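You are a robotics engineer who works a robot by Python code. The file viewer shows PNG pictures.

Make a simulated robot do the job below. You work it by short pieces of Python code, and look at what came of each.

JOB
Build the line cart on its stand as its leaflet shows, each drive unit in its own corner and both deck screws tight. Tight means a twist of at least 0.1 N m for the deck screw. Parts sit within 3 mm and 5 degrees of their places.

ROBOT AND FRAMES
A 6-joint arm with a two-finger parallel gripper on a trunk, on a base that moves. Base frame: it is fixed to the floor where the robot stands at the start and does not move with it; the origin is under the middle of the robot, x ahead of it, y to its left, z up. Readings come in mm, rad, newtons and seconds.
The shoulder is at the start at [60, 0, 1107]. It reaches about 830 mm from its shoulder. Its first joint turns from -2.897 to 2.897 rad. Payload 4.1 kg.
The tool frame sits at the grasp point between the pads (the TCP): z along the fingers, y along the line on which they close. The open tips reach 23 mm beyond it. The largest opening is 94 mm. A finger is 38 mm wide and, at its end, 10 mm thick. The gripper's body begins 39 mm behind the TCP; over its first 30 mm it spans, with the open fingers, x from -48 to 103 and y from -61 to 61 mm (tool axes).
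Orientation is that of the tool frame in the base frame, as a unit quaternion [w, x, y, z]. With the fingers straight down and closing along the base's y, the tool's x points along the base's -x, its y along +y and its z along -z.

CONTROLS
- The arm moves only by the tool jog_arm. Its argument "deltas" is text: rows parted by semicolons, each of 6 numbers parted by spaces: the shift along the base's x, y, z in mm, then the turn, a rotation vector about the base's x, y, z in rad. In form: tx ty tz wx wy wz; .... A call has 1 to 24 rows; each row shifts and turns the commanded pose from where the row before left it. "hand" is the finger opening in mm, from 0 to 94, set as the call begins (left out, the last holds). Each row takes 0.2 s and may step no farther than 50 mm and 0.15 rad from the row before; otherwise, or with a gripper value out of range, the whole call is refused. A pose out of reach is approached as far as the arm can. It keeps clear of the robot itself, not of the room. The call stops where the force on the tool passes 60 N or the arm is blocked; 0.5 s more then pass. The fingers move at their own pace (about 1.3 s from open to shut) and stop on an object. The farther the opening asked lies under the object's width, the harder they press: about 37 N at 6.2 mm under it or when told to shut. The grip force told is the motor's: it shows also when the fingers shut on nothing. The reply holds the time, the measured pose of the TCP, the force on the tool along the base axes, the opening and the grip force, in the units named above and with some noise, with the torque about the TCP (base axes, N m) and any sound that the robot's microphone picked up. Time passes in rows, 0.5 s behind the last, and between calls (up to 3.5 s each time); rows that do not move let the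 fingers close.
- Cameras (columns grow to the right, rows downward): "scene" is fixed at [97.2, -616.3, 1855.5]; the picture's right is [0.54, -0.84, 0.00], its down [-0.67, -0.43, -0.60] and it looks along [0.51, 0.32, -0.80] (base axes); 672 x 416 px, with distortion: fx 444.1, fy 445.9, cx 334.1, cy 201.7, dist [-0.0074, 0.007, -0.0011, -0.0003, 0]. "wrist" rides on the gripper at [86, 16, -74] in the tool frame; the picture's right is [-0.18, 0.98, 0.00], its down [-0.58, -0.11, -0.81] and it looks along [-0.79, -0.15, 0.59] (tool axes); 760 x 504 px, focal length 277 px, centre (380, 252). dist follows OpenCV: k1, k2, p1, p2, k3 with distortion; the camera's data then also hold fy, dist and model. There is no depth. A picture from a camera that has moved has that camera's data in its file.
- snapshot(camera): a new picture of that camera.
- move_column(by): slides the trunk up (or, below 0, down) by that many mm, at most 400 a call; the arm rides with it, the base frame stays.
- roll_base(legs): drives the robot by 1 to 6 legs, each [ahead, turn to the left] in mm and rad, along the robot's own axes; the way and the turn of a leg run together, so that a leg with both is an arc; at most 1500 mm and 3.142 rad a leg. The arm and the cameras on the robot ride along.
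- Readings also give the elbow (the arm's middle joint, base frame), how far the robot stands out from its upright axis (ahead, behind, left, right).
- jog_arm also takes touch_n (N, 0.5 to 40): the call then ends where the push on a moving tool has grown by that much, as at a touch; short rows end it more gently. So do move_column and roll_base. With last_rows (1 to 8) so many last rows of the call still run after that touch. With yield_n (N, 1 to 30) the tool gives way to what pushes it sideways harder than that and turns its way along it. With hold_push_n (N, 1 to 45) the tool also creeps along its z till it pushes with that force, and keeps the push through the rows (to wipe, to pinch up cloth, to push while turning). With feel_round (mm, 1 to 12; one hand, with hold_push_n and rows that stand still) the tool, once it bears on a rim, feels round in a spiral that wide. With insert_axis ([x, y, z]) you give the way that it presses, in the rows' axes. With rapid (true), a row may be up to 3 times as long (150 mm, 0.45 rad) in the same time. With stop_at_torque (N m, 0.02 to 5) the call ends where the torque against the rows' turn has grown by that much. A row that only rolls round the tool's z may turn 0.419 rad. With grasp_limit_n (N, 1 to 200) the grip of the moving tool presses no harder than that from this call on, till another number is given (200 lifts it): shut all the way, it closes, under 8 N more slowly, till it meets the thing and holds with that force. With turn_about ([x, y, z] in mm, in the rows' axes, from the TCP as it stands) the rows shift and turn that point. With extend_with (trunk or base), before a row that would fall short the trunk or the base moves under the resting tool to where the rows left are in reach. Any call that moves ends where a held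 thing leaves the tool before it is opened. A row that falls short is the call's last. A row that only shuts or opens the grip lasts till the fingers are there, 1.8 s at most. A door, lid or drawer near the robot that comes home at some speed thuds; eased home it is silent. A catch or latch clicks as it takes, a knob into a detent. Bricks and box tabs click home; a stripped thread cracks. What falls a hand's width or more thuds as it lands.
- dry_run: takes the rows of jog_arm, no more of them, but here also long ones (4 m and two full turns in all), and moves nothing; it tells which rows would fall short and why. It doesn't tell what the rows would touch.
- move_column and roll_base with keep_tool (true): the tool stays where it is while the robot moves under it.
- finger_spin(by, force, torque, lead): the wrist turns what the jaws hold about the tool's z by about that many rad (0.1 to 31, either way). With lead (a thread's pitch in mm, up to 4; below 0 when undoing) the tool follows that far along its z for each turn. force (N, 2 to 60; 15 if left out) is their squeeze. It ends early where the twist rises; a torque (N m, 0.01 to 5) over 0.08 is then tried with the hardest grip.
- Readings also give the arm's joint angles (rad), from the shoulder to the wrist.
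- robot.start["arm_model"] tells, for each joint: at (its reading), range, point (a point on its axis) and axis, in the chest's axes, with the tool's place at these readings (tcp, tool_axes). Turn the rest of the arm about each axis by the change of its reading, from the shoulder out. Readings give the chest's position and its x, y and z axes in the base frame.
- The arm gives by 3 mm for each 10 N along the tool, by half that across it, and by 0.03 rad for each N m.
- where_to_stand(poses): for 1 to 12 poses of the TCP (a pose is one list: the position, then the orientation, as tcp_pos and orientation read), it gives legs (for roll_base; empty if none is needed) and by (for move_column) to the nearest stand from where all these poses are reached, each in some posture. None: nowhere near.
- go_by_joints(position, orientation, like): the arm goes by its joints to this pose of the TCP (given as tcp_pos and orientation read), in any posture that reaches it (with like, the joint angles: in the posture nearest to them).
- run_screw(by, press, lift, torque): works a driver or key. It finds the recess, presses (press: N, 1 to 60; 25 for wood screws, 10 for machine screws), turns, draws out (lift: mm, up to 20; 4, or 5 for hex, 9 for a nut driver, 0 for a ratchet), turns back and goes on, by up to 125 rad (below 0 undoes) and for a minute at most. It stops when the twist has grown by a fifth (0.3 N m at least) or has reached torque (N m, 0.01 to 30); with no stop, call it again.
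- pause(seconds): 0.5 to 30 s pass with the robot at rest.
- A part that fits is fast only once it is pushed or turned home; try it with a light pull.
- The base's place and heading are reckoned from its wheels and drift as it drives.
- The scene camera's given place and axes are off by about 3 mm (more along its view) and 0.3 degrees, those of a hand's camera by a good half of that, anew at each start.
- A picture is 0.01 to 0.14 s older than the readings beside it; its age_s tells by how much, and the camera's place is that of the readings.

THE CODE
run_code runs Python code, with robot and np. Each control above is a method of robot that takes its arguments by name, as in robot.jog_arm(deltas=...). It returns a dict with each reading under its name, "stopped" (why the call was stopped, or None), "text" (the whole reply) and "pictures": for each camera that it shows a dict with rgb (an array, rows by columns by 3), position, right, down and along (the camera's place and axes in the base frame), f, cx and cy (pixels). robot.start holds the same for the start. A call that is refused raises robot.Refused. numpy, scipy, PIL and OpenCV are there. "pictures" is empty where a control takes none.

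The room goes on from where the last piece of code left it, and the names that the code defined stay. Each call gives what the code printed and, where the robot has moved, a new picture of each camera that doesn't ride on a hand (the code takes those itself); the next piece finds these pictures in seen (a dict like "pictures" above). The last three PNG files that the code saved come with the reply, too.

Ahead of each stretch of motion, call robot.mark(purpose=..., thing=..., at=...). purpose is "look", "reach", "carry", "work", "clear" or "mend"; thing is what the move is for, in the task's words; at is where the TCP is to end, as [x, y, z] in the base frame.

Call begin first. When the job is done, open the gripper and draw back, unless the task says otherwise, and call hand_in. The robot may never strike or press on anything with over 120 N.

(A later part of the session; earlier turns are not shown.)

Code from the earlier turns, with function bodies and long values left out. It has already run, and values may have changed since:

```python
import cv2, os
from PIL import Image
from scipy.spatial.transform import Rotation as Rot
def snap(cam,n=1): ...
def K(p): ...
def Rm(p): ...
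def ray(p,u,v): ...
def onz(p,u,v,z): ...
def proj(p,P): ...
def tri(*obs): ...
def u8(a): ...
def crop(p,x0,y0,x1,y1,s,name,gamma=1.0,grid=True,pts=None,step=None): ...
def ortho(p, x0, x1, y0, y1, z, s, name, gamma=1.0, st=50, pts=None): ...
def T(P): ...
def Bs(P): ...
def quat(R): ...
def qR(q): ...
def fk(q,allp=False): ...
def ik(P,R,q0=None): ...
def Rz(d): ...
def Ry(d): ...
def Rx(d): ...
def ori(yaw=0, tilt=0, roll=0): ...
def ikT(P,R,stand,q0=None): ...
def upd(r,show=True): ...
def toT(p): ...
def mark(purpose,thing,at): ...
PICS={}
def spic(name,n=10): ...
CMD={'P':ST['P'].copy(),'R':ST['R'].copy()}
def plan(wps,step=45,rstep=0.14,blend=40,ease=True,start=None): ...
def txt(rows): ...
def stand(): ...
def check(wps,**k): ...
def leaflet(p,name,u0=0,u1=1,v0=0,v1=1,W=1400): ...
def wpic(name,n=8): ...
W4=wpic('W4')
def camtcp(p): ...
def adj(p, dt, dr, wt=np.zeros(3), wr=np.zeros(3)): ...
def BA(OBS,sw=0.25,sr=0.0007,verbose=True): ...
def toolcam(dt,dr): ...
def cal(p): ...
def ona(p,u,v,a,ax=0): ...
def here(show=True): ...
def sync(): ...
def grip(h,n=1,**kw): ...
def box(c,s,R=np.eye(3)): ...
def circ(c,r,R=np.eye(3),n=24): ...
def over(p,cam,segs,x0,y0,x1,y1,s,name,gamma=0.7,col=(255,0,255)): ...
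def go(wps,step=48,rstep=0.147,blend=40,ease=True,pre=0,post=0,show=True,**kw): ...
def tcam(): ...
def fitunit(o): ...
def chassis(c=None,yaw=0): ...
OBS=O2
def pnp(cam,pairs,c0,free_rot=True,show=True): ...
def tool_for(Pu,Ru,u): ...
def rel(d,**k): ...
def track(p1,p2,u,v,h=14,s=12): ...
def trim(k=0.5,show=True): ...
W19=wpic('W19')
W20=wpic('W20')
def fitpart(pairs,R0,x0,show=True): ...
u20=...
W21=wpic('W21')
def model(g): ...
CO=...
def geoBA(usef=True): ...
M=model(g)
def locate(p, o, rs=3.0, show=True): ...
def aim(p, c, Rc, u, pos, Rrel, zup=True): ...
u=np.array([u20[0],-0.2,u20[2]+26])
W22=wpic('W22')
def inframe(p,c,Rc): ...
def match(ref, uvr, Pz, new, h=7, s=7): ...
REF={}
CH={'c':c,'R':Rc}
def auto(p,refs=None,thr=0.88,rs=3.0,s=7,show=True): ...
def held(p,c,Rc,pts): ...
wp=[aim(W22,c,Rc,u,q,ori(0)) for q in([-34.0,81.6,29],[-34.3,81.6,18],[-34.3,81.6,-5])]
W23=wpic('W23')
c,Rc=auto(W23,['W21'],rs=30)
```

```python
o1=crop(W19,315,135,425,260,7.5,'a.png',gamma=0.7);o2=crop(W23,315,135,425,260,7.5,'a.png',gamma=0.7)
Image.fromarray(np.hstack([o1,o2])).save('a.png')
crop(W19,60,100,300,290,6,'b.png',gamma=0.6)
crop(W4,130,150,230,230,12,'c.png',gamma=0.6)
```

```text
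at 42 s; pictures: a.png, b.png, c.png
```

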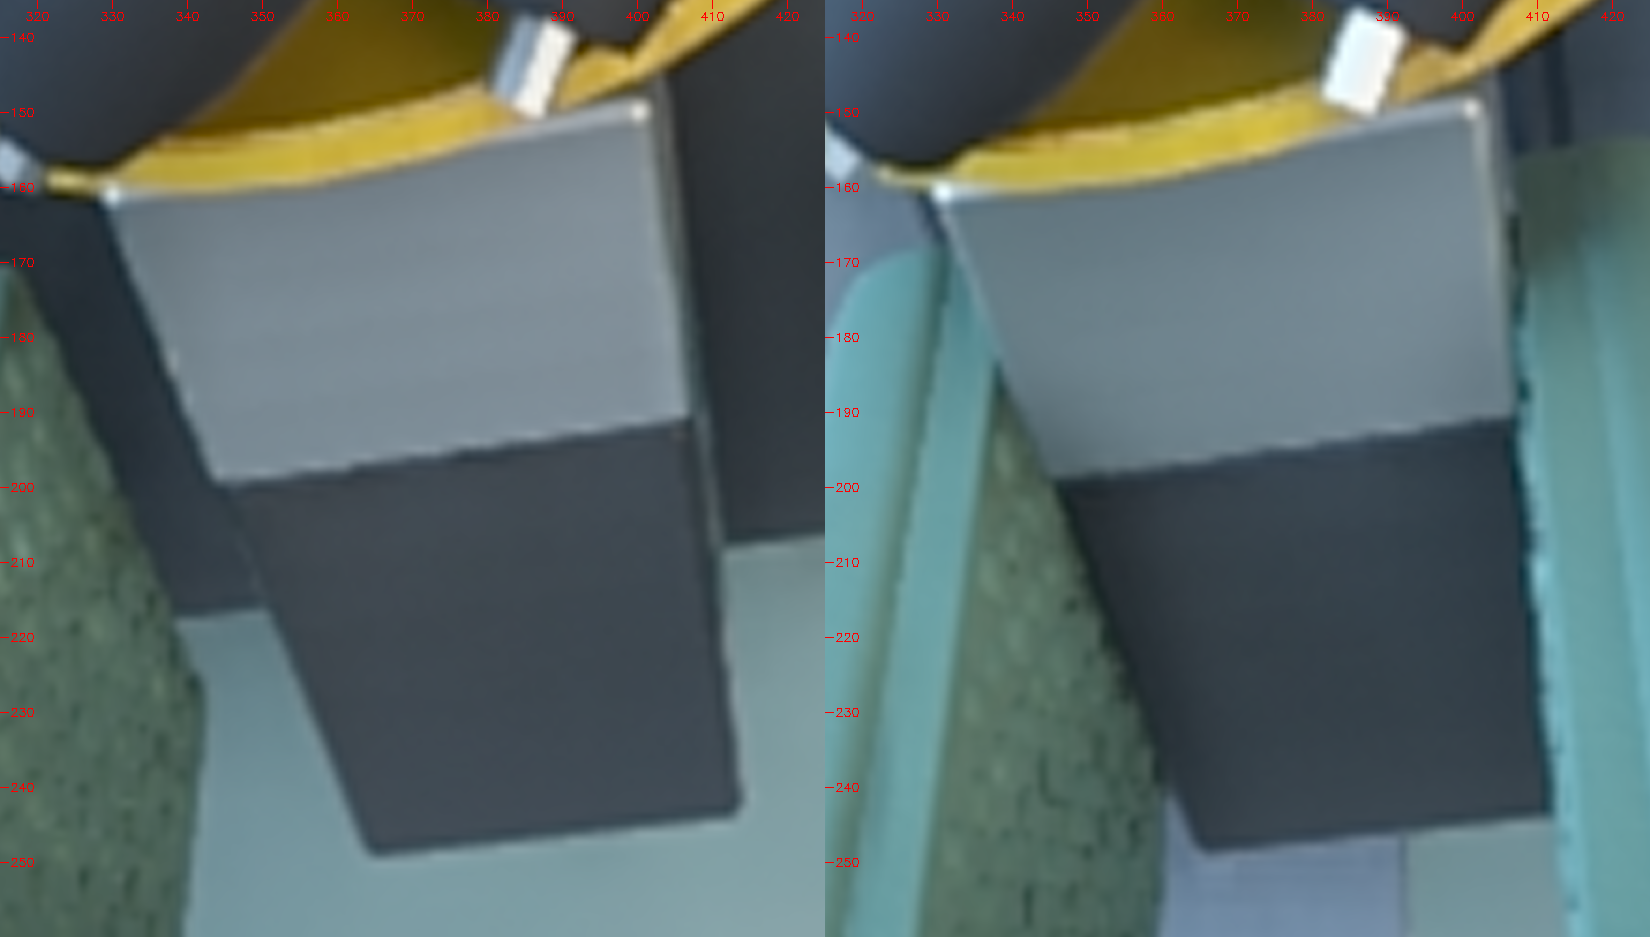

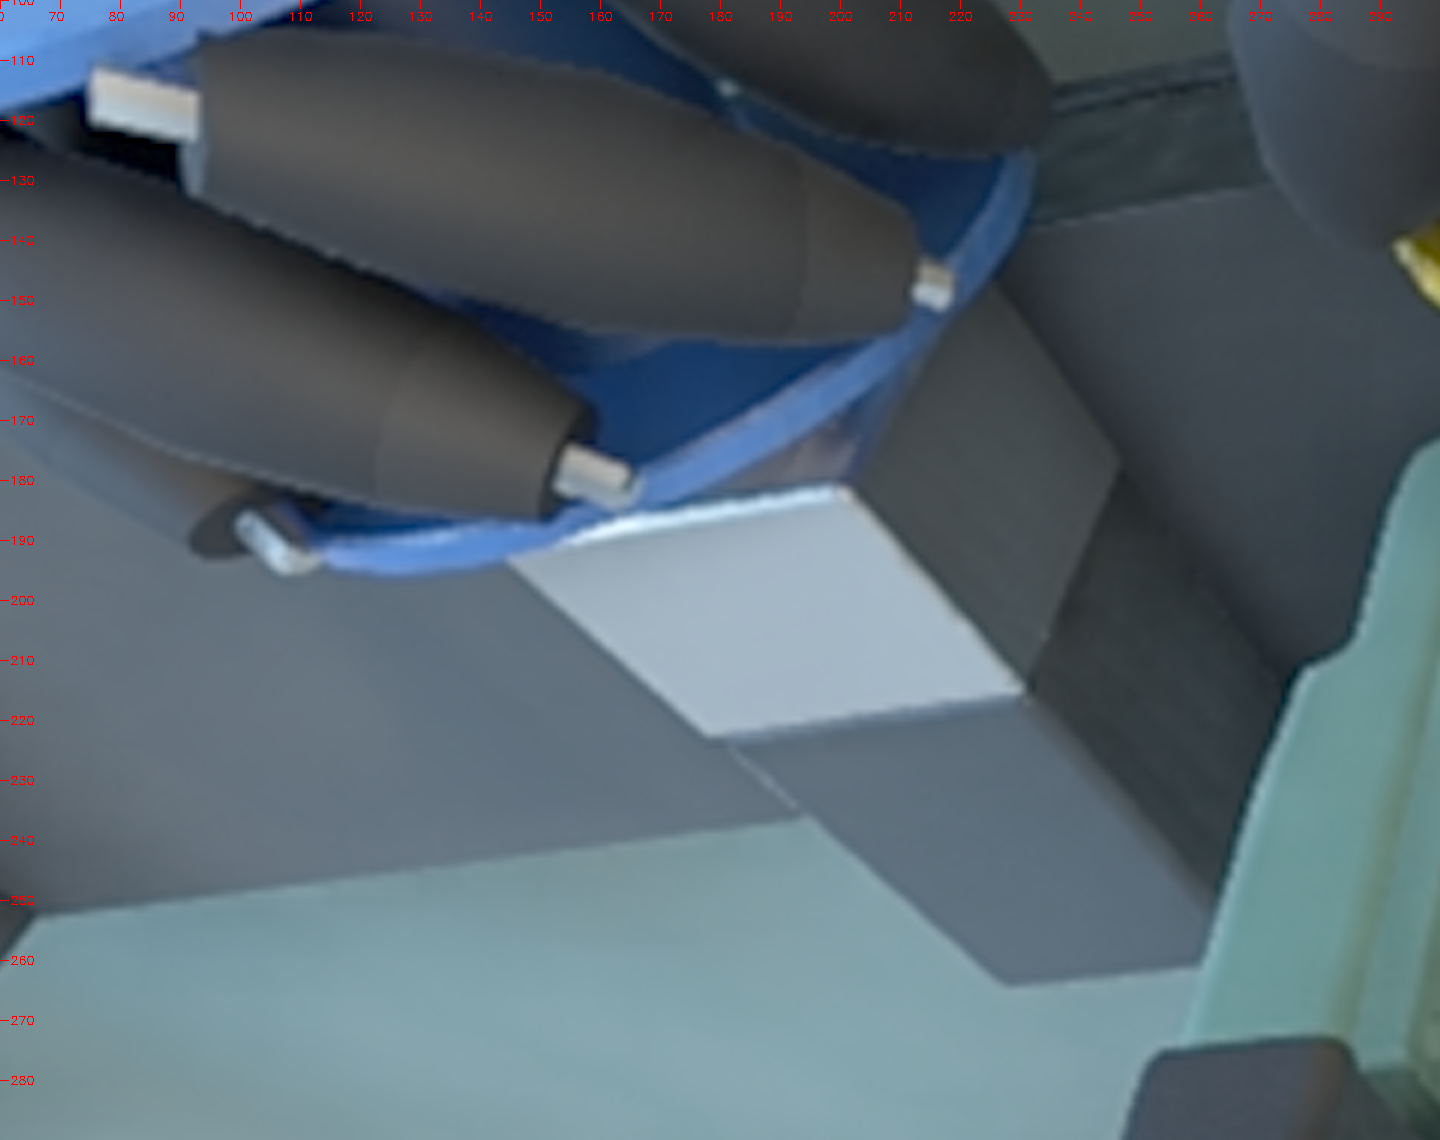

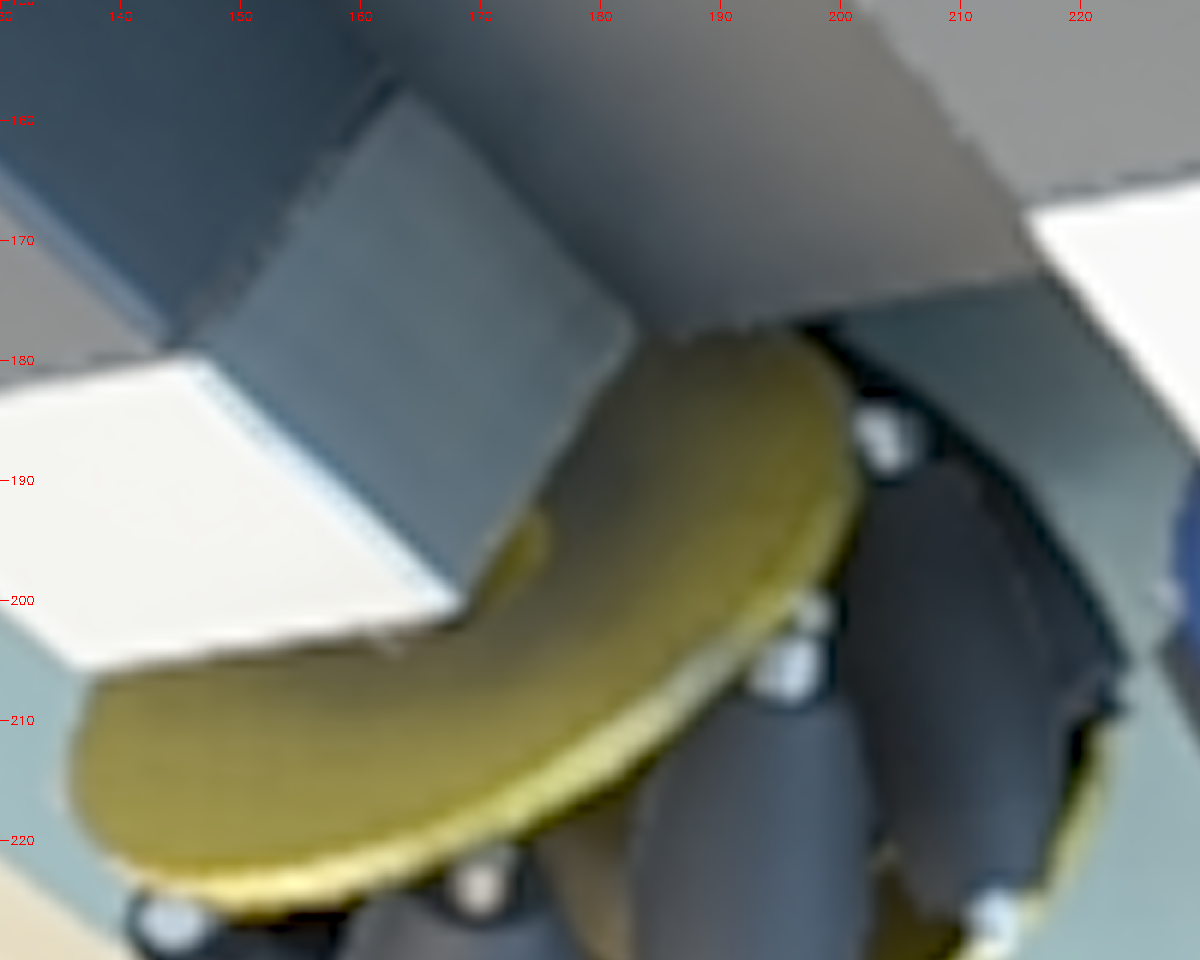

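```python
for k,v in dict(u1fr=(328,159.7),u1fl=(402.3,147.8),u1gr=(343.7,199.7),u1gl=(407.3,190.5),u1tr=(364,249.3),u1tl=(414,243.7),u2gl=(231,215.3),u2gr=(177.5,223),u2fl=(201.7,180.3)).items(): OBS[k]['W19']=v
OBS['u2tr']={'W19':(227.3,264.5),'W18':(260.5,198),'W4':(216,103.3)}
OBS['u2bl']={'W19':(246.8,176.3),'W18':(278.5,121)}
OBS['rsLN']={'W18':(467.5,36.5),'W19':(475.3,87)};OBS['rsLF']={'W18':(463.3,122.3),'W19':(467.3,176)}
print(track(W20,W19,475,87),track(W20,W19,467,176))
dt,dr,C,X=BA(OBS,sw=0.6,sr=0.002,verbose=False)
tc=tcam()
for k in['u1fr','u1fl','u1gr','u1gl','u1tr','u1tl','u2gl','u2gr','u2fl','u2tr','u2bl']:
    cc=Rm(C['W19'])@(X[k]-C['W19']['position']);print(k,X[k],tc['position']+Rm(tc).T@cc,(proj(C['W19'],X[k])-OBS[k]['W19']).round(1))
print(ona(C['W19'],246.8,176.3,X['u2gl'][1],1),ona(C['W19'],246.8,176.3,X['u2gl'][0],0))
print(ona(C['W4'],163.3,157,X['u1gr'][1],1),ona(C['W4'],183.3,177.5,X['u1gr'][1],1),ona(C['W3'],386.2,241.3,X['u4gr'][1],1))
```

```text
(array([0.5 , 0.25]), 0.993) (array([0.5 , 0.25]), 0.785)
dt [-0.51 -1.51 -0.22] dr [-0.14  0.48 -3.5 ] sd [0.39 0.48 1.76 1.44 1.75 1.78]
S0 [-0.06  0.7  -1.84 -0.17 -2.53  1.57]
W1 [ 0.04 -0.    0.43  0.54 -1.84  1.1 ]
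W18 [ 0.1  -0.01  0.08 -1.22 -0.95  0.71]
W19 [ 0.17 -0.14 -0.23  1.12  1.29  0.13]
W2 [ 0.39  0.04 -0.21  0.57 -0.28 -1.05]
W3 [-0.52 -0.18 -0.06 -1.25  2.52 -0.22]
W4 [-0.69  0.65 -0.01  0.66 -0.18  0.67]
W5 [ 0.93 -0.32  0.38  0.63 -0.62 -0.3 ]
W7 [-0.34  0.03 -0.32 -1.13  0.95  0.34]
u1fr [592.06 524.02 907.26] [ 30.61 -13.34   9.71] [0.  0.2]
u1fl [592.   550.09 907.46] [30.56 12.73  9.52] [0.  0.4]
u1gr [611.19 524.04 907.08] [ 11.48 -13.4    9.89] [-0.1 -0.2]
u1gl [610.76 550.   907.3 ] [11.8  12.56  9.67] [ 0.2 -0.2]
u1tr [645.34 524.47 907.11] [-22.67 -13.12   9.85] [-0.4 -0.1]
u1tl [645.47 549.73 906.86] [-22.91  12.14  10.1 ] [-0.1 -0.2]
u2gl [611.11 473.87 907.24] [ 11.78 -63.57   9.73] [-0.1 -0.2]
u2gr [611.21 447.85 907.52] [ 11.8  -89.59   9.45] [ 0.1 -0.1]
u2fl [592.21 474.26 907.37] [ 30.68 -63.1    9.61] [-0.4  0.3]
u2tr [645.68 448.62 907.05] [-22.68 -88.97   9.9 ] [ 0.1 -0.1]
u2bl [614.49 469.84 876.43] [  8.41 -67.62  40.54] [0.2 0.1]
[610.55 473.87 882.11] [611.11 473.28 881.28]
[610.98 524.04 883.16] [592.55 524.04 882.55] [611.31 296.   880.29]
at 42 s; pictures: none, as the robot has not moved
```

```python
u=np.array([3.85,-0.3,35.0])
c,Rc=auto(W23,['W21']);held(W23,c,Rc,dict(ctr=u))
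wp=[aim(W23,c,Rc,u,q,ori(0)) for q in([-32.2,81.5,38.5],[-32.3,81.5,30],[-33.9,81.5,19],[-33.9,81.5,-5])]
print([w[0] for w in wp])
r=go(wp,step=4.5,ease=False,blend=0.6,touch_n=9);here()
W24=wpic('W24')
c,Rc=auto(W24,['W21'],rs=10)
held(W24,c,Rc,dict(nose=u+[27,0,0],tail=u-[27,0,0]))
over(W24,inframe(W24,c,Rc),chassis(np.zeros(3)),0,60,520,340,3,'a.png')
print(track(W20,W24,400,152,h=8),track(W20,W24,350,198,h=8))
```

```text
chassis [638.73  82.3  886.23] rot mrad [ 2.4  -1.44  8.46] {'postN': 0.3, 'bR2': 0.4, 'i2': 0.1, 'h2': 0.8, 'b3': 0.1, 'a3': 0.3, 'e2': 0.1, 'i3': 0.5, 'e3': 0.1, 'nwR': 0.2}
   ctr [-34.28  81.97  37.3 ]
[array([609.63, 163.77, 959.88]), array([609.54, 163.79, 951.38]), array([607.96, 163.8 , 940.38]), array([607.99, 163.86, 916.38])]
t 45.4 P [608.46 164.42 921.  ] z [ 0.01 -0.   -1.  ] yaw 0.32 F [ 0.22 -0.03  1.  ] M [-0.04  0.04  0.01] gap 25.8 gf 37.3 stop stopped in row 11: the force on the tool changed by as much as was asked; the commanded pose now lies on the row's line, as far along as the tool got
    joints allow a turn about the tool's z of : [2.793, -3.142]
    stopped in row 11 : the force on the tool changed by as much as was asked; the commanded pose now lies on the row's line, as far along as the tool got
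   here [608.43 165.93 922.55] err [0. 0. 0.] rot [ 0.  0. -0.]
chassis [637.92  85.29 889.23] rot mrad [3.96 0.88 8.63] {'postN': 0.0, 'bR2': 0.3, 'i2': 0.4, 'h2': 0.9, 'a3': 0.1, 'e2': 0.5, 'i3': 2.1, 'e3': 0.1}
   nose [-59.45  80.61  -2.2 ]
   tail [-5.45 80.59 -1.87]
(array([-0.5,  0.5]), 0.437) (array([0., 0.]), 0.995)
at 45 s; pictures: scene, a.png
```

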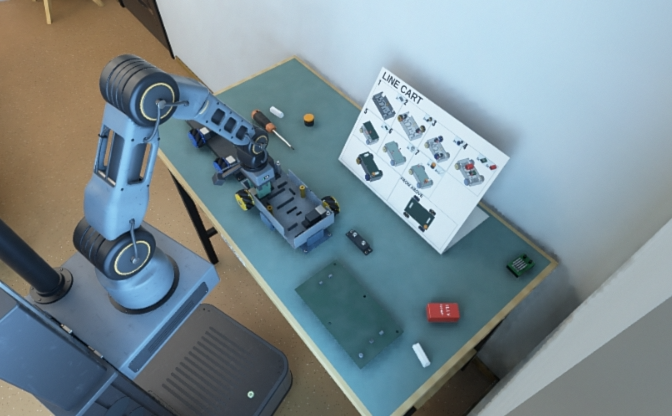

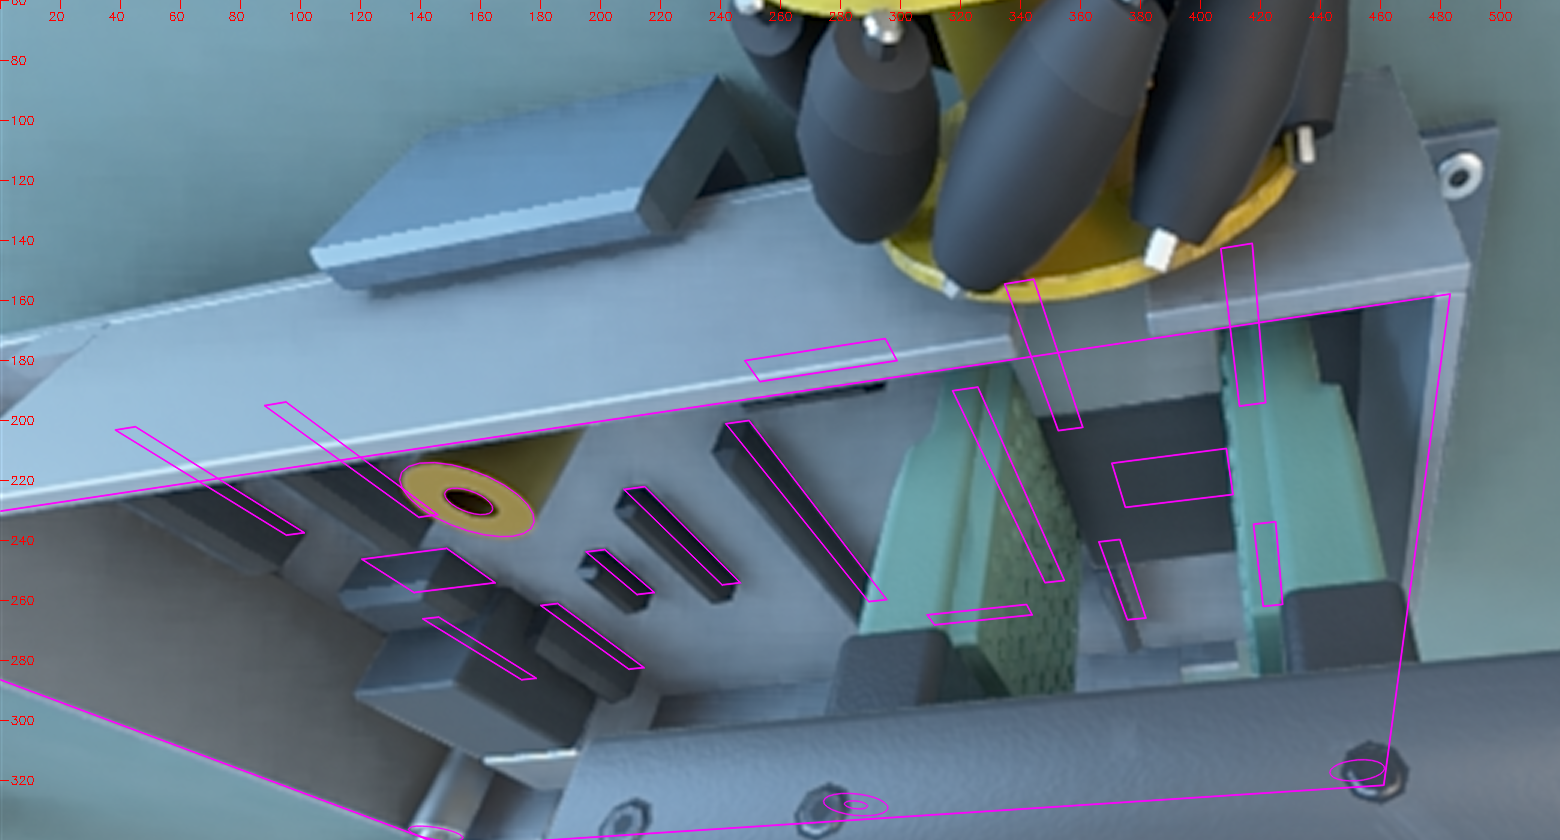

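```python
mark('clear','second yellow drive unit',CMD['P']+[0,0,50])
go([(CMD['P']+[0,0,50],None)],step=28,ease=False,pre=3,hand=34);trim(0.8)
W25=wpic('W25')
mark('reach','blue drive unit',[627,461,918])
wp=[([615,260,985],ori(60)),([625,430,980],ori(150)),([627,461,960],ori(180))]
check(wp)
go(wp,hand=46);trim()
W26=wpic('W26')
c,Rc=auto(W25,['W21'])
over(W25,inframe(W25,c,Rc),box([-33.9,81.4,12.6],[54,26,25.2])+box([33.9,-81.4,12.6],[54,26,25.2]),100,0,520,320,3.3,'a.png')
over(W26,cal(W26),box([619,461,894.7],[54,26,25.2]),280,0,500,280,4.5,'b.png')
```

```text
t 47.3 P [607.51 164.42 969.8 ] z [ 0.01 -0.   -1.  ] yaw 0.32 F [ 0.44 -0.07 -0.6 ] M [ 0.   -0.04  0.02] gap 33.9 gf 0.0 stop None
    joints allow a turn about the tool's z of : [2.793, -3.142]
   here [608.49 164.24 969.09] err [ 0.06 -1.69 -3.46] rot [ 1.77 -2.06 -1.33]
rows 24 maxerr 0.0 qmin [-0.46  0.34  0.    1.39 -0.    0.67 -2.36] qmax [0.07 0.79 0.   2.12 0.   0.96 0.17] qend [-0.46  0.79  0.    1.39  0.    0.96 -2.36]
t 52.3 P [627.13 460.57 961.  ] z [-0. -0. -1.] yaw 179.96 F [-0.25 -0.19  0.7 ] M [ 0.02 -0.03  0.02] gap 45.7 gf 0.0 stop None
    joints allow a turn about the tool's z of : [5.236, -0.524]
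   here [629.88 461.37 960.94] err [2.88 0.37 0.94] rot [ 1.73  0.15 -1.12]
chassis [639.19  82.41 885.4 ] rot mrad [ 1.76 -2.18  8.85] {'postN': 0.3, 'pinR': 0.2, 'bR2': 0.3, 'i2': 0.1, 'h2': 0.9, 'b3': 0.2, 'a3': 0.3, 'e2': 0.1, 'i3': 0.3, 'e3': 0.2, 'nwR': 0.2}
at 52 s; pictures: scene, a.png, b.png
```

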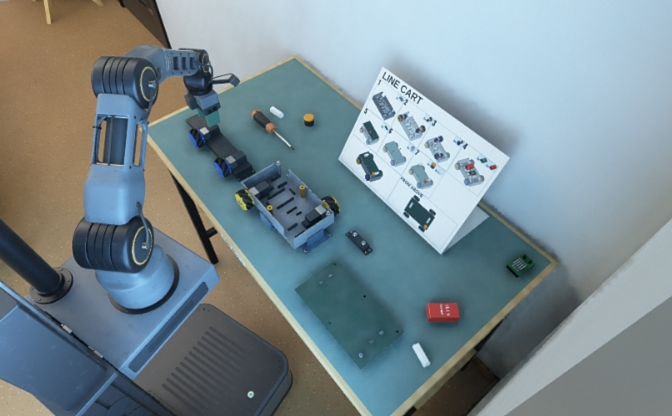

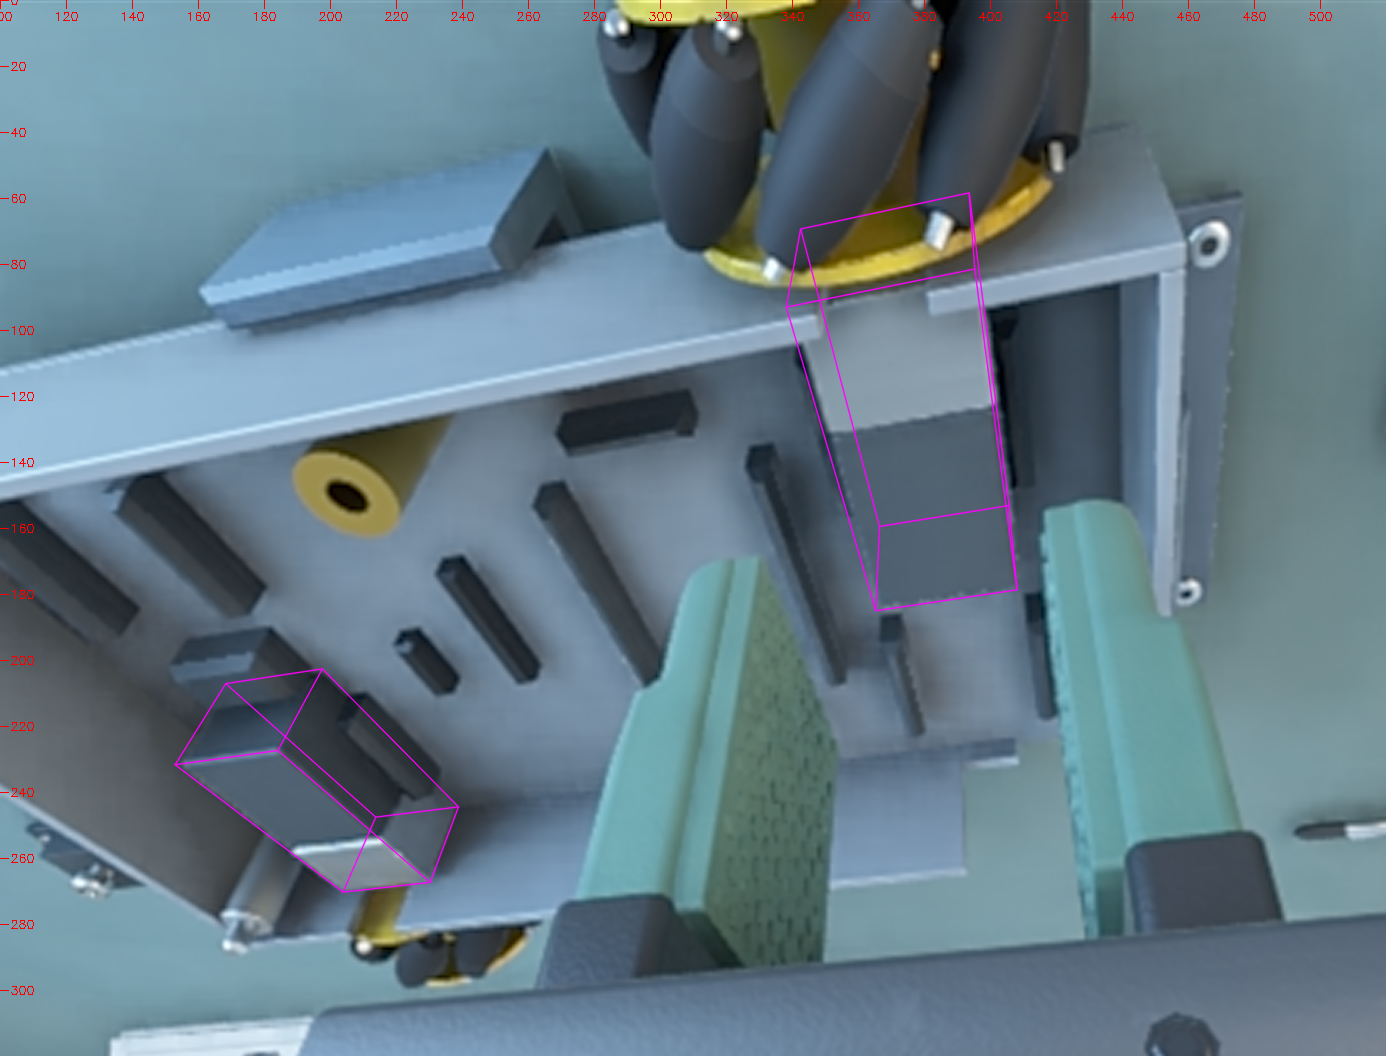

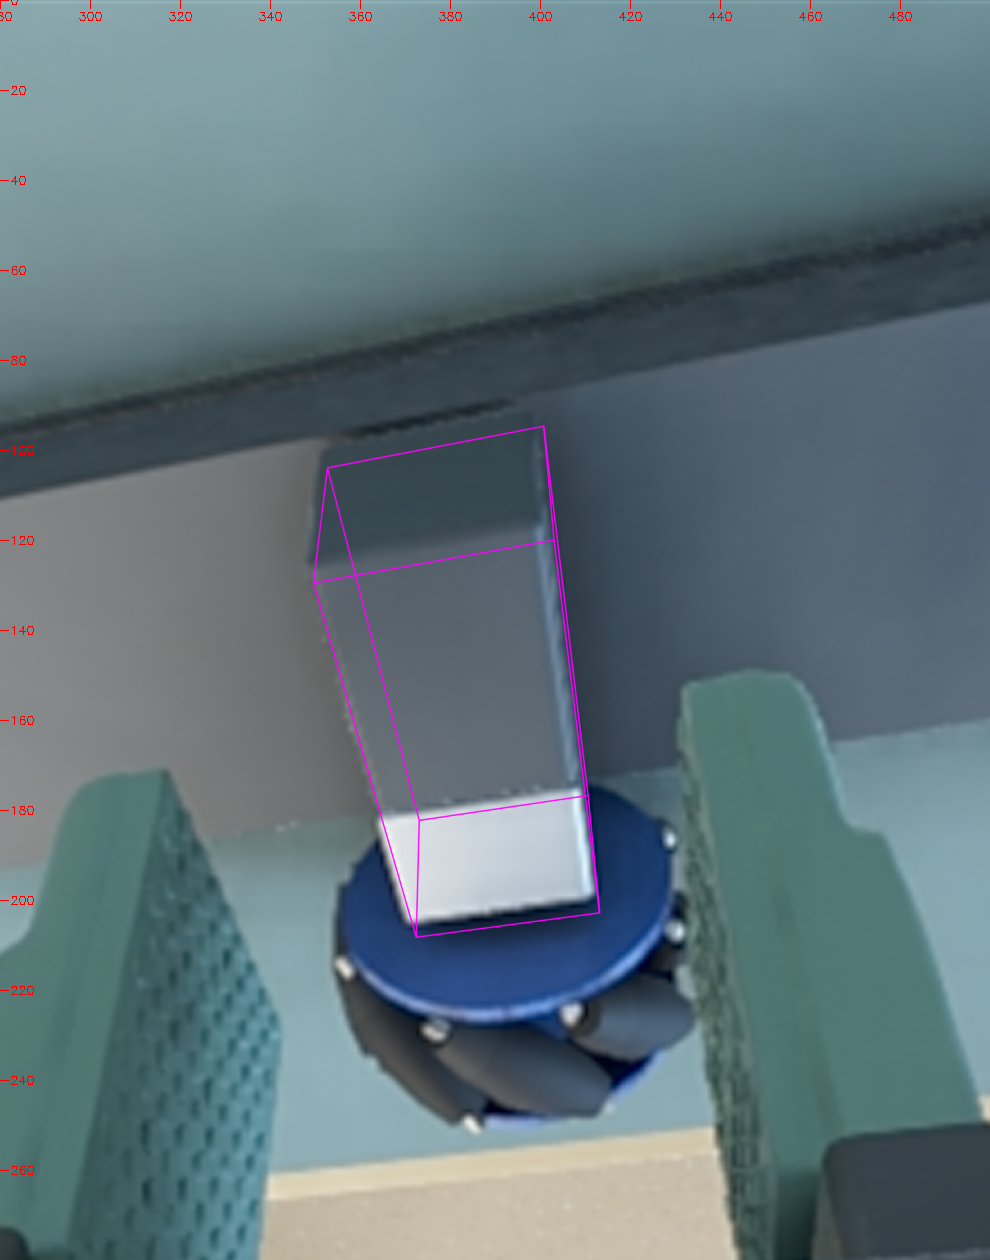

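```python
G=CMD['P']+[-1.2,0.3,-43.4]
go([(G,ori(180))],step=22);trim()
W27=wpic('W27')
grip(0);here()
W28=wpic('W28')
o1=crop(W27,320,115,440,290,6,'a.png',gamma=0.6);o2=crop(W28,320,115,440,290,6,'a.png',gamma=0.6)
Image.fromarray(np.hstack([o1,o2])).save('a.png')
```

```text
t 53.1 P [627.8  462.05 915.6 ] z [-0.  0. -1.] yaw 179.73 F [ 0.67  0.53 -0.2 ] M [0.01 0.01 0.01] gap 45.7 gf 0.0 stop None
    joints allow a turn about the tool's z of : [5.236, -0.524]
   here [629.56 460.45 916.37] err [ 2.87 -0.88 -0.72] rot [ 1.78  0.38 -3.94]
t 54.1 P [626.63 460.51 917.3 ] z [-0.  0. -1.] yaw 179.73 F [ 0.16 -0.16 -0.4 ] M [-0.02  0.02  0.02] gap 25.7 gf 37.1 stop None
    mean force : [0.19, -0.11, 0.28]
    joints allow a turn about the tool's z of : [5.236, -0.524]
   here [628.92 460.65 915.9 ] err [ 1.15 -0.55 -0.67] rot [ 0.61  0.69 -2.81]
at 54 s; pictures: scene, a.png
```

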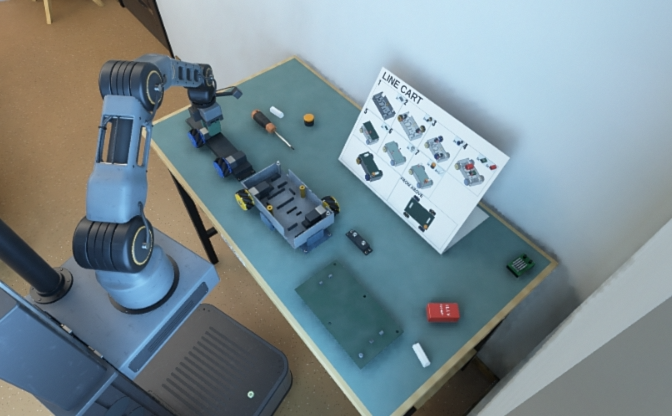

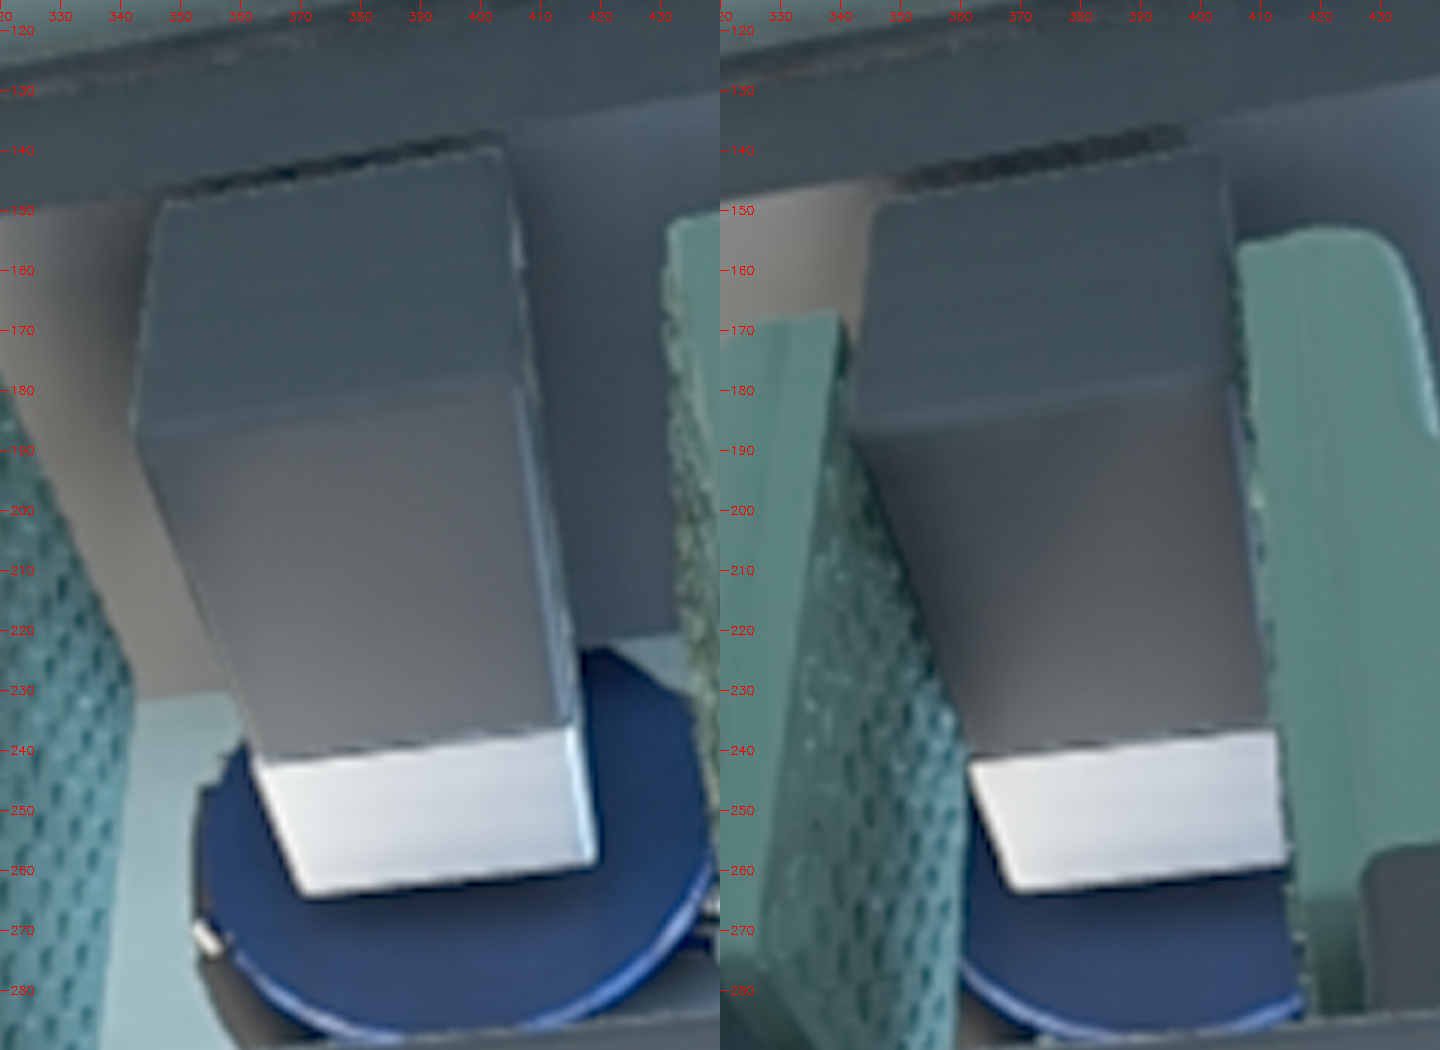

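```python
pr=[([-7.7,-13,0],(361.6,242.3)),([-7.7,13,0],(416.3,235.7)),([-26.8,-13,0],(370.3,264.6)),([-26.8,13,0],(420,258.8)),([26.7,-12.4,0.3],(342,187.7)),([26.7,12.4,0.3],(407,177.5)),([26.7,-12.4,25.3],(347,148.7)),([26.7,12.4,25.3],(404,139))]
fitpart(pr,np.eye(3),[-8,0,10])
print([onz(tcam(),*uv,9.7) for uv in[(361,242),(368.7,264.2),(341,187)]])
print([onz(tcam(),*uv,9.7) for _,uv in pr[:6]])
u=np.array([-8.1,-0.3,35.0])
CH['c']=np.array([639.3,82.8,886.5]);CH['R']=Rz(0.5)
T0=CH['c']+CH['R']@np.array([32.5,81.4,0])-ori(0.5)@u;print(T0)
mark('carry','blue drive unit',T0)
wp=[(CMD['P']+[0,0,60],ori(176)),([640,380,1005],ori(115)),([660,220,1005],ori(35)),([T0[0],T0[1],984],ori(0.5))]
check(wp,step=50,rstep=0.149,blend=25,ease=False)
```

```text
[-8.06  0.73  8.6   0.29] [ 0.3  0.3 -0.   0.6 -0.  -0.5 -0.9  0.3  0.3 -0.5  0.3  0.2 -0.1 -0.2 -0.2 -0.1  0.1]
[array([-16.57, -12.97,   9.7 ]), array([-36.18, -13.45,   9.7 ]), array([ 18.09, -12.46,   9.7 ])]
[array([-16.85, -12.74,   9.7 ]), array([-16.64,  13.75,   9.7 ]), array([-36.72, -12.68,   9.7 ]), array([-36.09,  14.17,   9.7 ]), array([ 17.68, -12.18,   9.7 ]), array([17.98, 13.  ,  9.7 ])]
[662.99 164.71 921.5 ]
rows 22 maxerr 0.0 qmin [-0.46  0.43  0.    1.4  -0.    0.79 -2.31] qmax [0.12 0.78 0.   1.91 0.   0.98 0.19] qend [ 0.12  0.44  0.    1.91 -0.    0.79  0.19]
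at 54 s; pictures: none, as the robot has not moved
```

```python
u=np.array([-8.5,-0.2,34.4])
T0=CH['c']+CH['R']@np.array([32.5,81.4,0])-ori(0.5)@u
wp=[(CMD['P']+[0,0,60],ori(176)),([640,380,1005],ori(115)),([660,220,1005],ori(35)),([T0[0],T0[1],984],ori(0.5))]
go(wp,step=49.5,rstep=0.149,blend=25);trim()
W29=wpic('W29')
c,Rc=auto(W29);held(W29,c,Rc,dict(ctr=u))
over(W29,inframe(W29,c,Rc),chassis(np.zeros(3)),0,0,520,300,3,'a.png')
print(track(W28,W29,366,245,h=8),track(W28,W29,372,262,h=8))
```

```text
t 59.4 P [660.23 164.76 983.  ] z [-0.   -0.01 -1.  ] yaw 0.66 F [-0.6   0.54 -2.  ] M [0.03 0.02 0.02] gap 25.7 gf 37.5 stop None
    joints allow a turn about the tool's z of : [2.793, -3.142]
   here [660.63 164.92 982.62] err [-1.95  0.32 -1.38] rot [-6.62  0.91  3.96]
chassis [639.74  81.84 885.69] rot mrad [ 1.62  1.37 10.51] {'postF': 0.5, 'rF1': 0.4, 'rLn': 1.0, 'a': 1.1, 'a2': 1.3, 'b2': 0.5, 'bR2': 0.5, 'h': 1.6, 'h2': 1.9, 'i': 3.9, 'i2': 1.1, 'bLf': 5.4, 'r2': 1.5, 'r6': 2.4, 'rLf': 4.0, 'rN': 3.8, 'bR1': 6.3, 'rF2': 2.0, 'b3': 2.6, 'a3': 2.5, 'e2': 0.8, 'i3': 2.1, 'e3': 0.6}
   ctr [30.15 82.55 62.43]
(array([-1.  ,  0.25]), 0.797) (array([ 0.75, -0.25]), 0.809)
at 59 s; pictures: scene, a.png
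```

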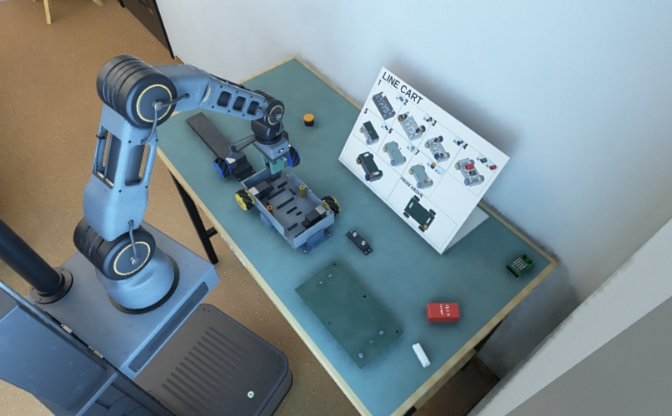

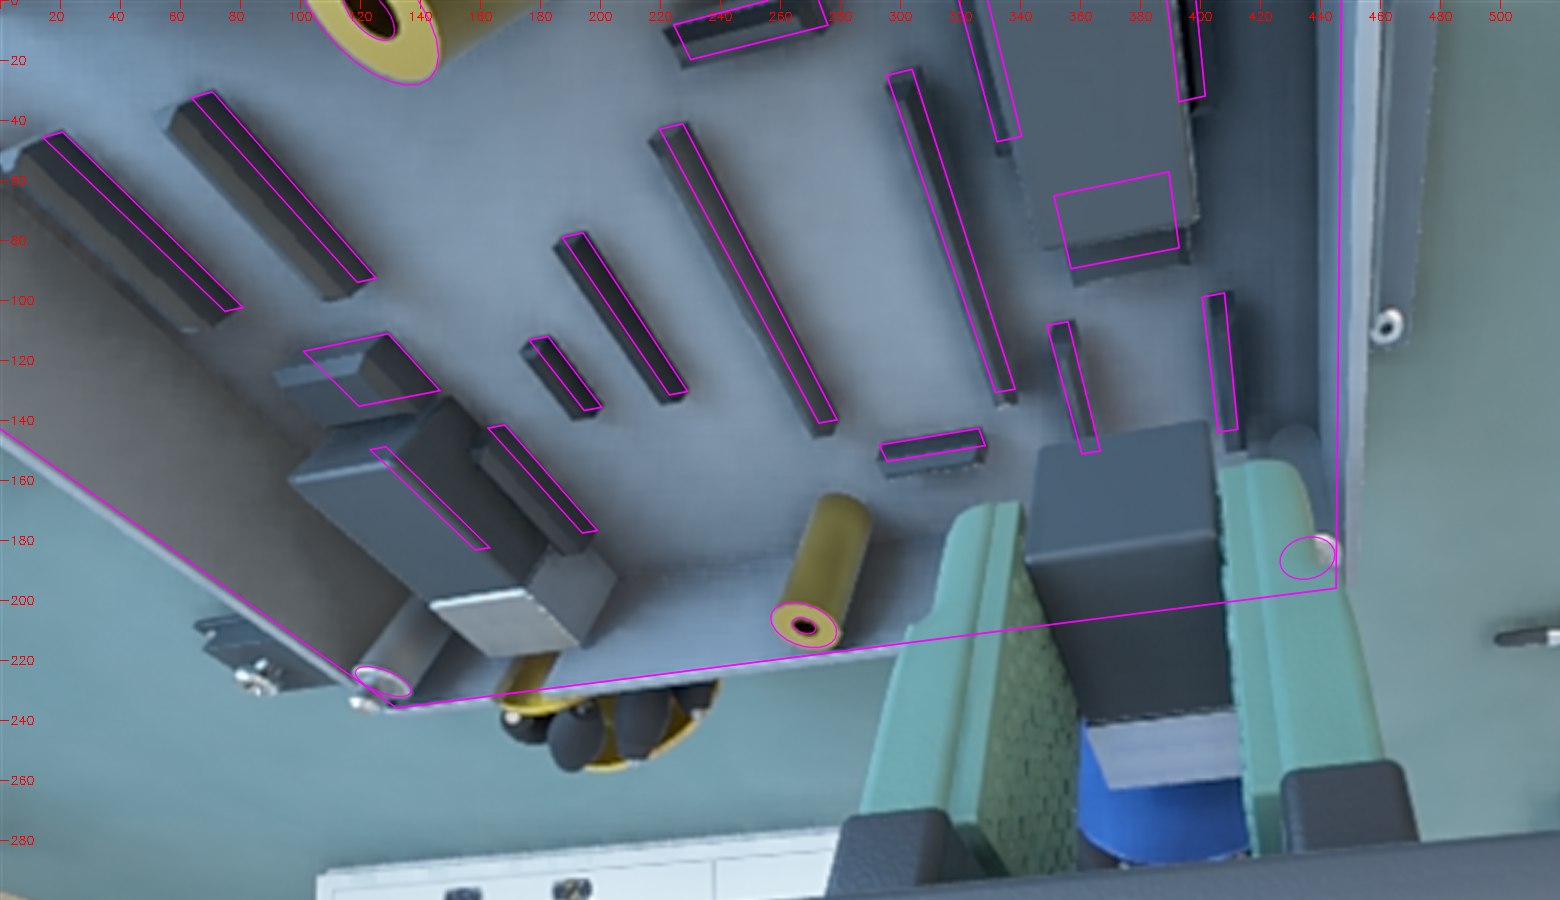

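```python
c,Rc=auto(W29,['W21']);held(W29,c,Rc,dict(ctr=u))
CO['W29']=dict(postF=(268.2,208.5),i2=(194.5,77),h2=(183,111.7),bR2=(129.3,111),r2=(349,108.3),r6=(400.7,98.3),rF1=(293.3,147.7),rF2=(326.7,142.3),rLn=(295.7,24.3),e2=(168.3,141.3),b3=(125.5,92.7),i3=(229.3,130))
c,Rc=locate(W29,CO['W29']);held(W29,c,Rc,dict(ctr=u))
go([aim(W29,c,Rc,u,q,ori(0)) for q in([32.2,81.4,57],[32.4,81.4,43])],step=12,blend=2,post=1);trim()
W30=wpic('W30')
REF['W29']=inframe(W29,c,Rc)
c,Rc=auto(W30,['W29']);held(W30,c,Rc,dict(ctr=u))
over(W30,inframe(W30,c,Rc),chassis(np.zeros(3)),130,20,470,280,4.5,'a.png')
```

```text
chassis [639.55  83.15 886.93] rot mrad [ 0.3   1.57 -2.87] {'bR2': 0.7, 'i2': 0.5, 'h2': 1.5, 'b3': 1.4, 'a3': 0.4, 'e2': 1.4, 'i3': 2.1, 'e3': 0.5}
   ctr [29.22 81.55 61.31]
chassis [639.38  82.27 886.04] rot mrad [ 1.05 -0.45 12.56] res [-0.2 -0.3  0.   0.5  0.2  0.3  0.4  0.2  0.4 -0.4  0.6 -0.1 -0.3 -0.  -0.6 -0.2  0.2  0.5  0.   0.3 -0.6 -0.6 -0.4 -0.4]
   ctr [30.78 82.01 62.07]
t 60.3 P [661.8  162.86 965.9 ] z [ 0.  0. -1.] yaw 0.66 F [ 0.06  0.13 -0.9 ] M [0.01 0.01 0.03] gap 25.7 gf 36.9 stop None
    joints allow a turn about the tool's z of : [2.793, -3.142]
   here [662.09 162.49 964.83] err [-1.04 -1.45  0.53] rot [-1.1  -0.19  0.87]
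chassis [640.22  81.35 885.97] rot mrad [ 1.49 -0.76 13.07] {'postF': 0.3, 'i2': 0.8, 'h2': 0.4, 'bR2': 0.5, 'r2': 0.5, 'r6': 0.5, 'rF1': 0.3, 'rF2': 0.9, 'rLn': 0.3, 'e2': 0.4, 'b3': 0.9, 'i3': 0.9}
   ctr [31.47 80.67 44.31]
at 60 s; pictures: scene, a.png
```

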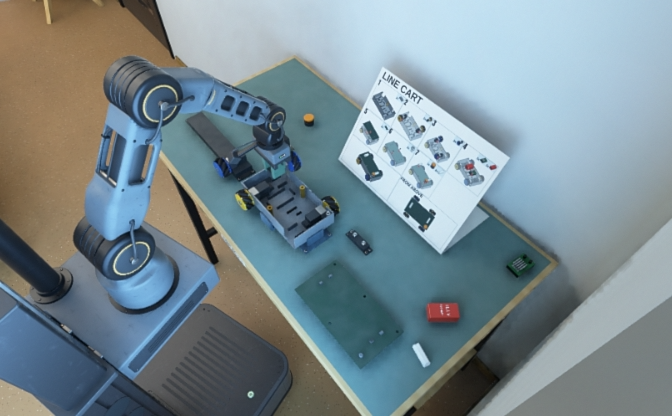

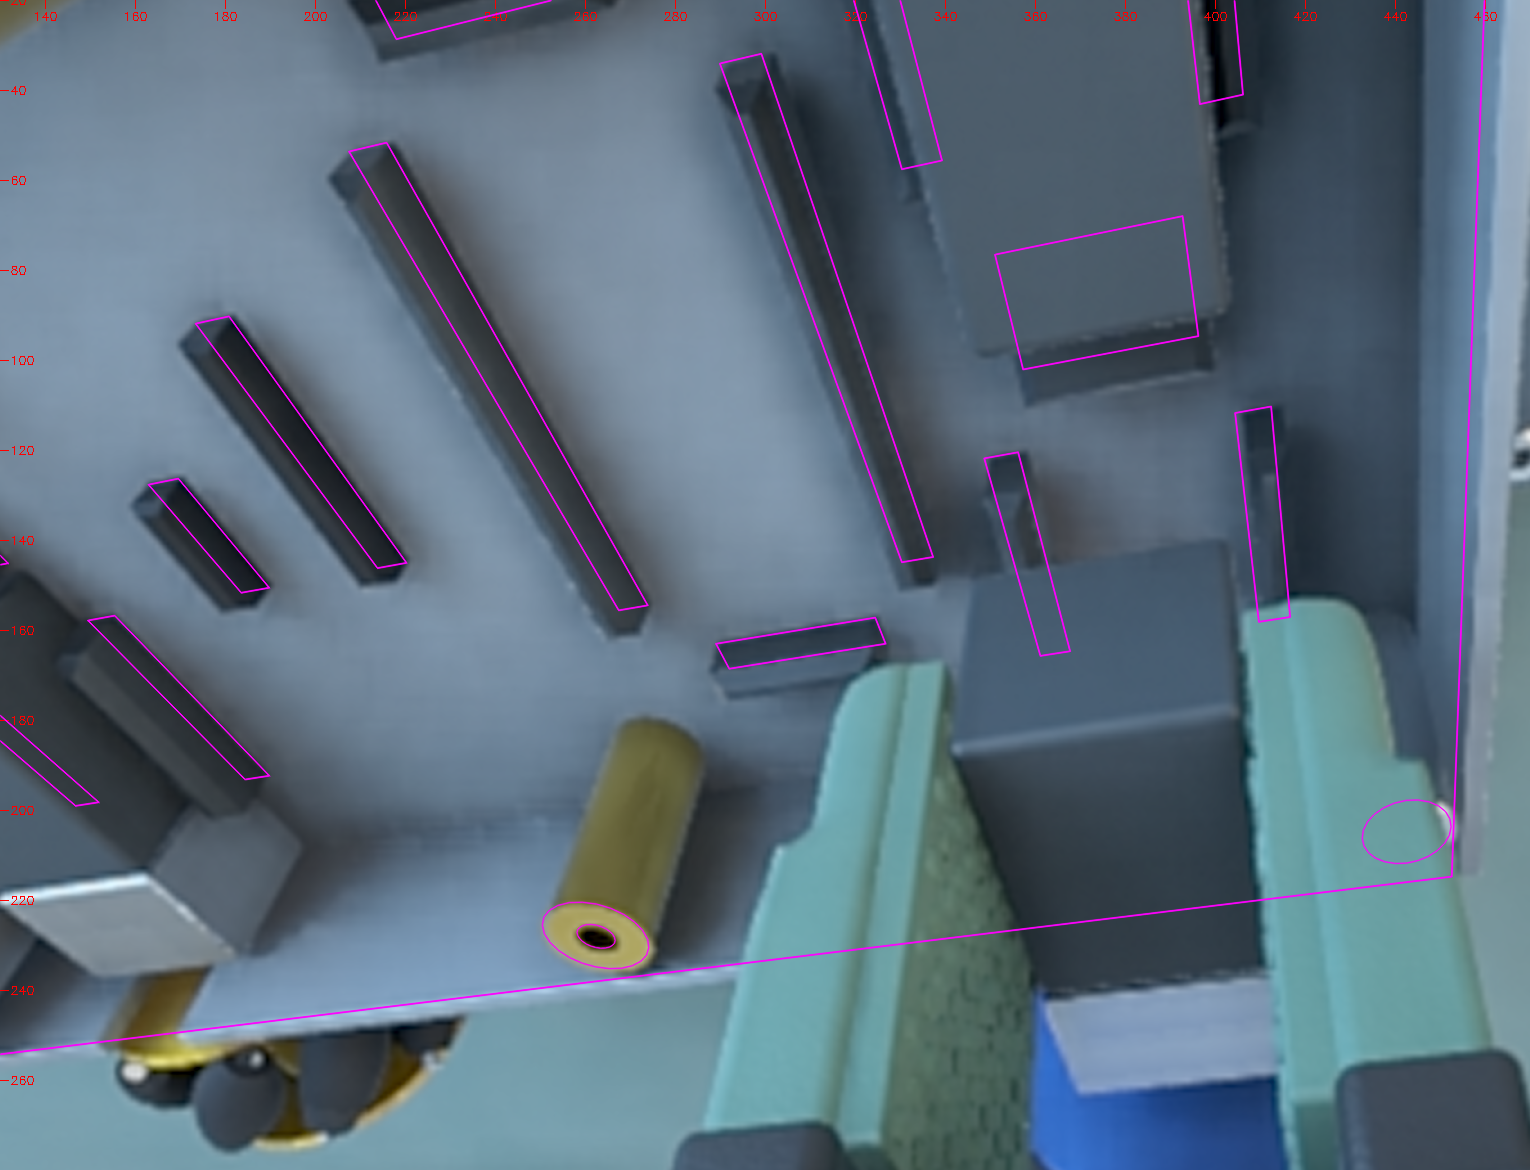

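```python
wp=[aim(W30,c,Rc,u,q,ori(-0.1)) for q in([32.6,81.4,32],[34.2,81.5,20],[34.2,81.5,-5])]
r=go(wp,step=5,ease=False,blend=2,touch_n=9);here()
W31=wpic('W31')
c,Rc=auto(W31,['W29'],thr=0.85);held(W31,c,Rc,dict(ctr=u))
over(W31,inframe(W31,c,Rc),chassis(np.zeros(3)),130,60,500,320,4,'a.png')
print(track(W30,W31,366,245,h=8),track(W30,W31,350,186,h=8))
```

```text
t 63.1 P [664.87 164.71 921.  ] z [ 0.  0. -1.] yaw 0.66 F [0.67 0.22 0.  ] M [0.01 0.   0.04] gap 25.7 gf 37.1 stop stopped in row 10: the force on the tool changed by as much as was asked; the commanded pose now lies on the row's line, as far along as the tool got
    joints allow a turn about the tool's z of : [2.793, -3.142]
    stopped in row 10 : the force on the tool changed by as much as was asked; the commanded pose now lies on the row's line, as far along as the tool got
   here [663.81 163.86 921.66] err [0. 0. 0.] rot [-0.  0.  0.]
chassis [638.47  81.46 886.62] rot mrad [ 2.37 -0.51 12.07] {'postF': 0.5, 'i2': 0.7, 'h2': 0.7, 'bR2': 0.6, 'rF1': 0.3, 'rLn': 0.8, 'e2': 0.7, 'b3': 1.1, 'i3': 1.8}
   ctr [34.8  81.84  0.42]
(array([ 0.75, -0.25]), 0.955) (array([0.5 , 0.75]), 0.805)
at 63 s; pictures: scene, a.png
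```

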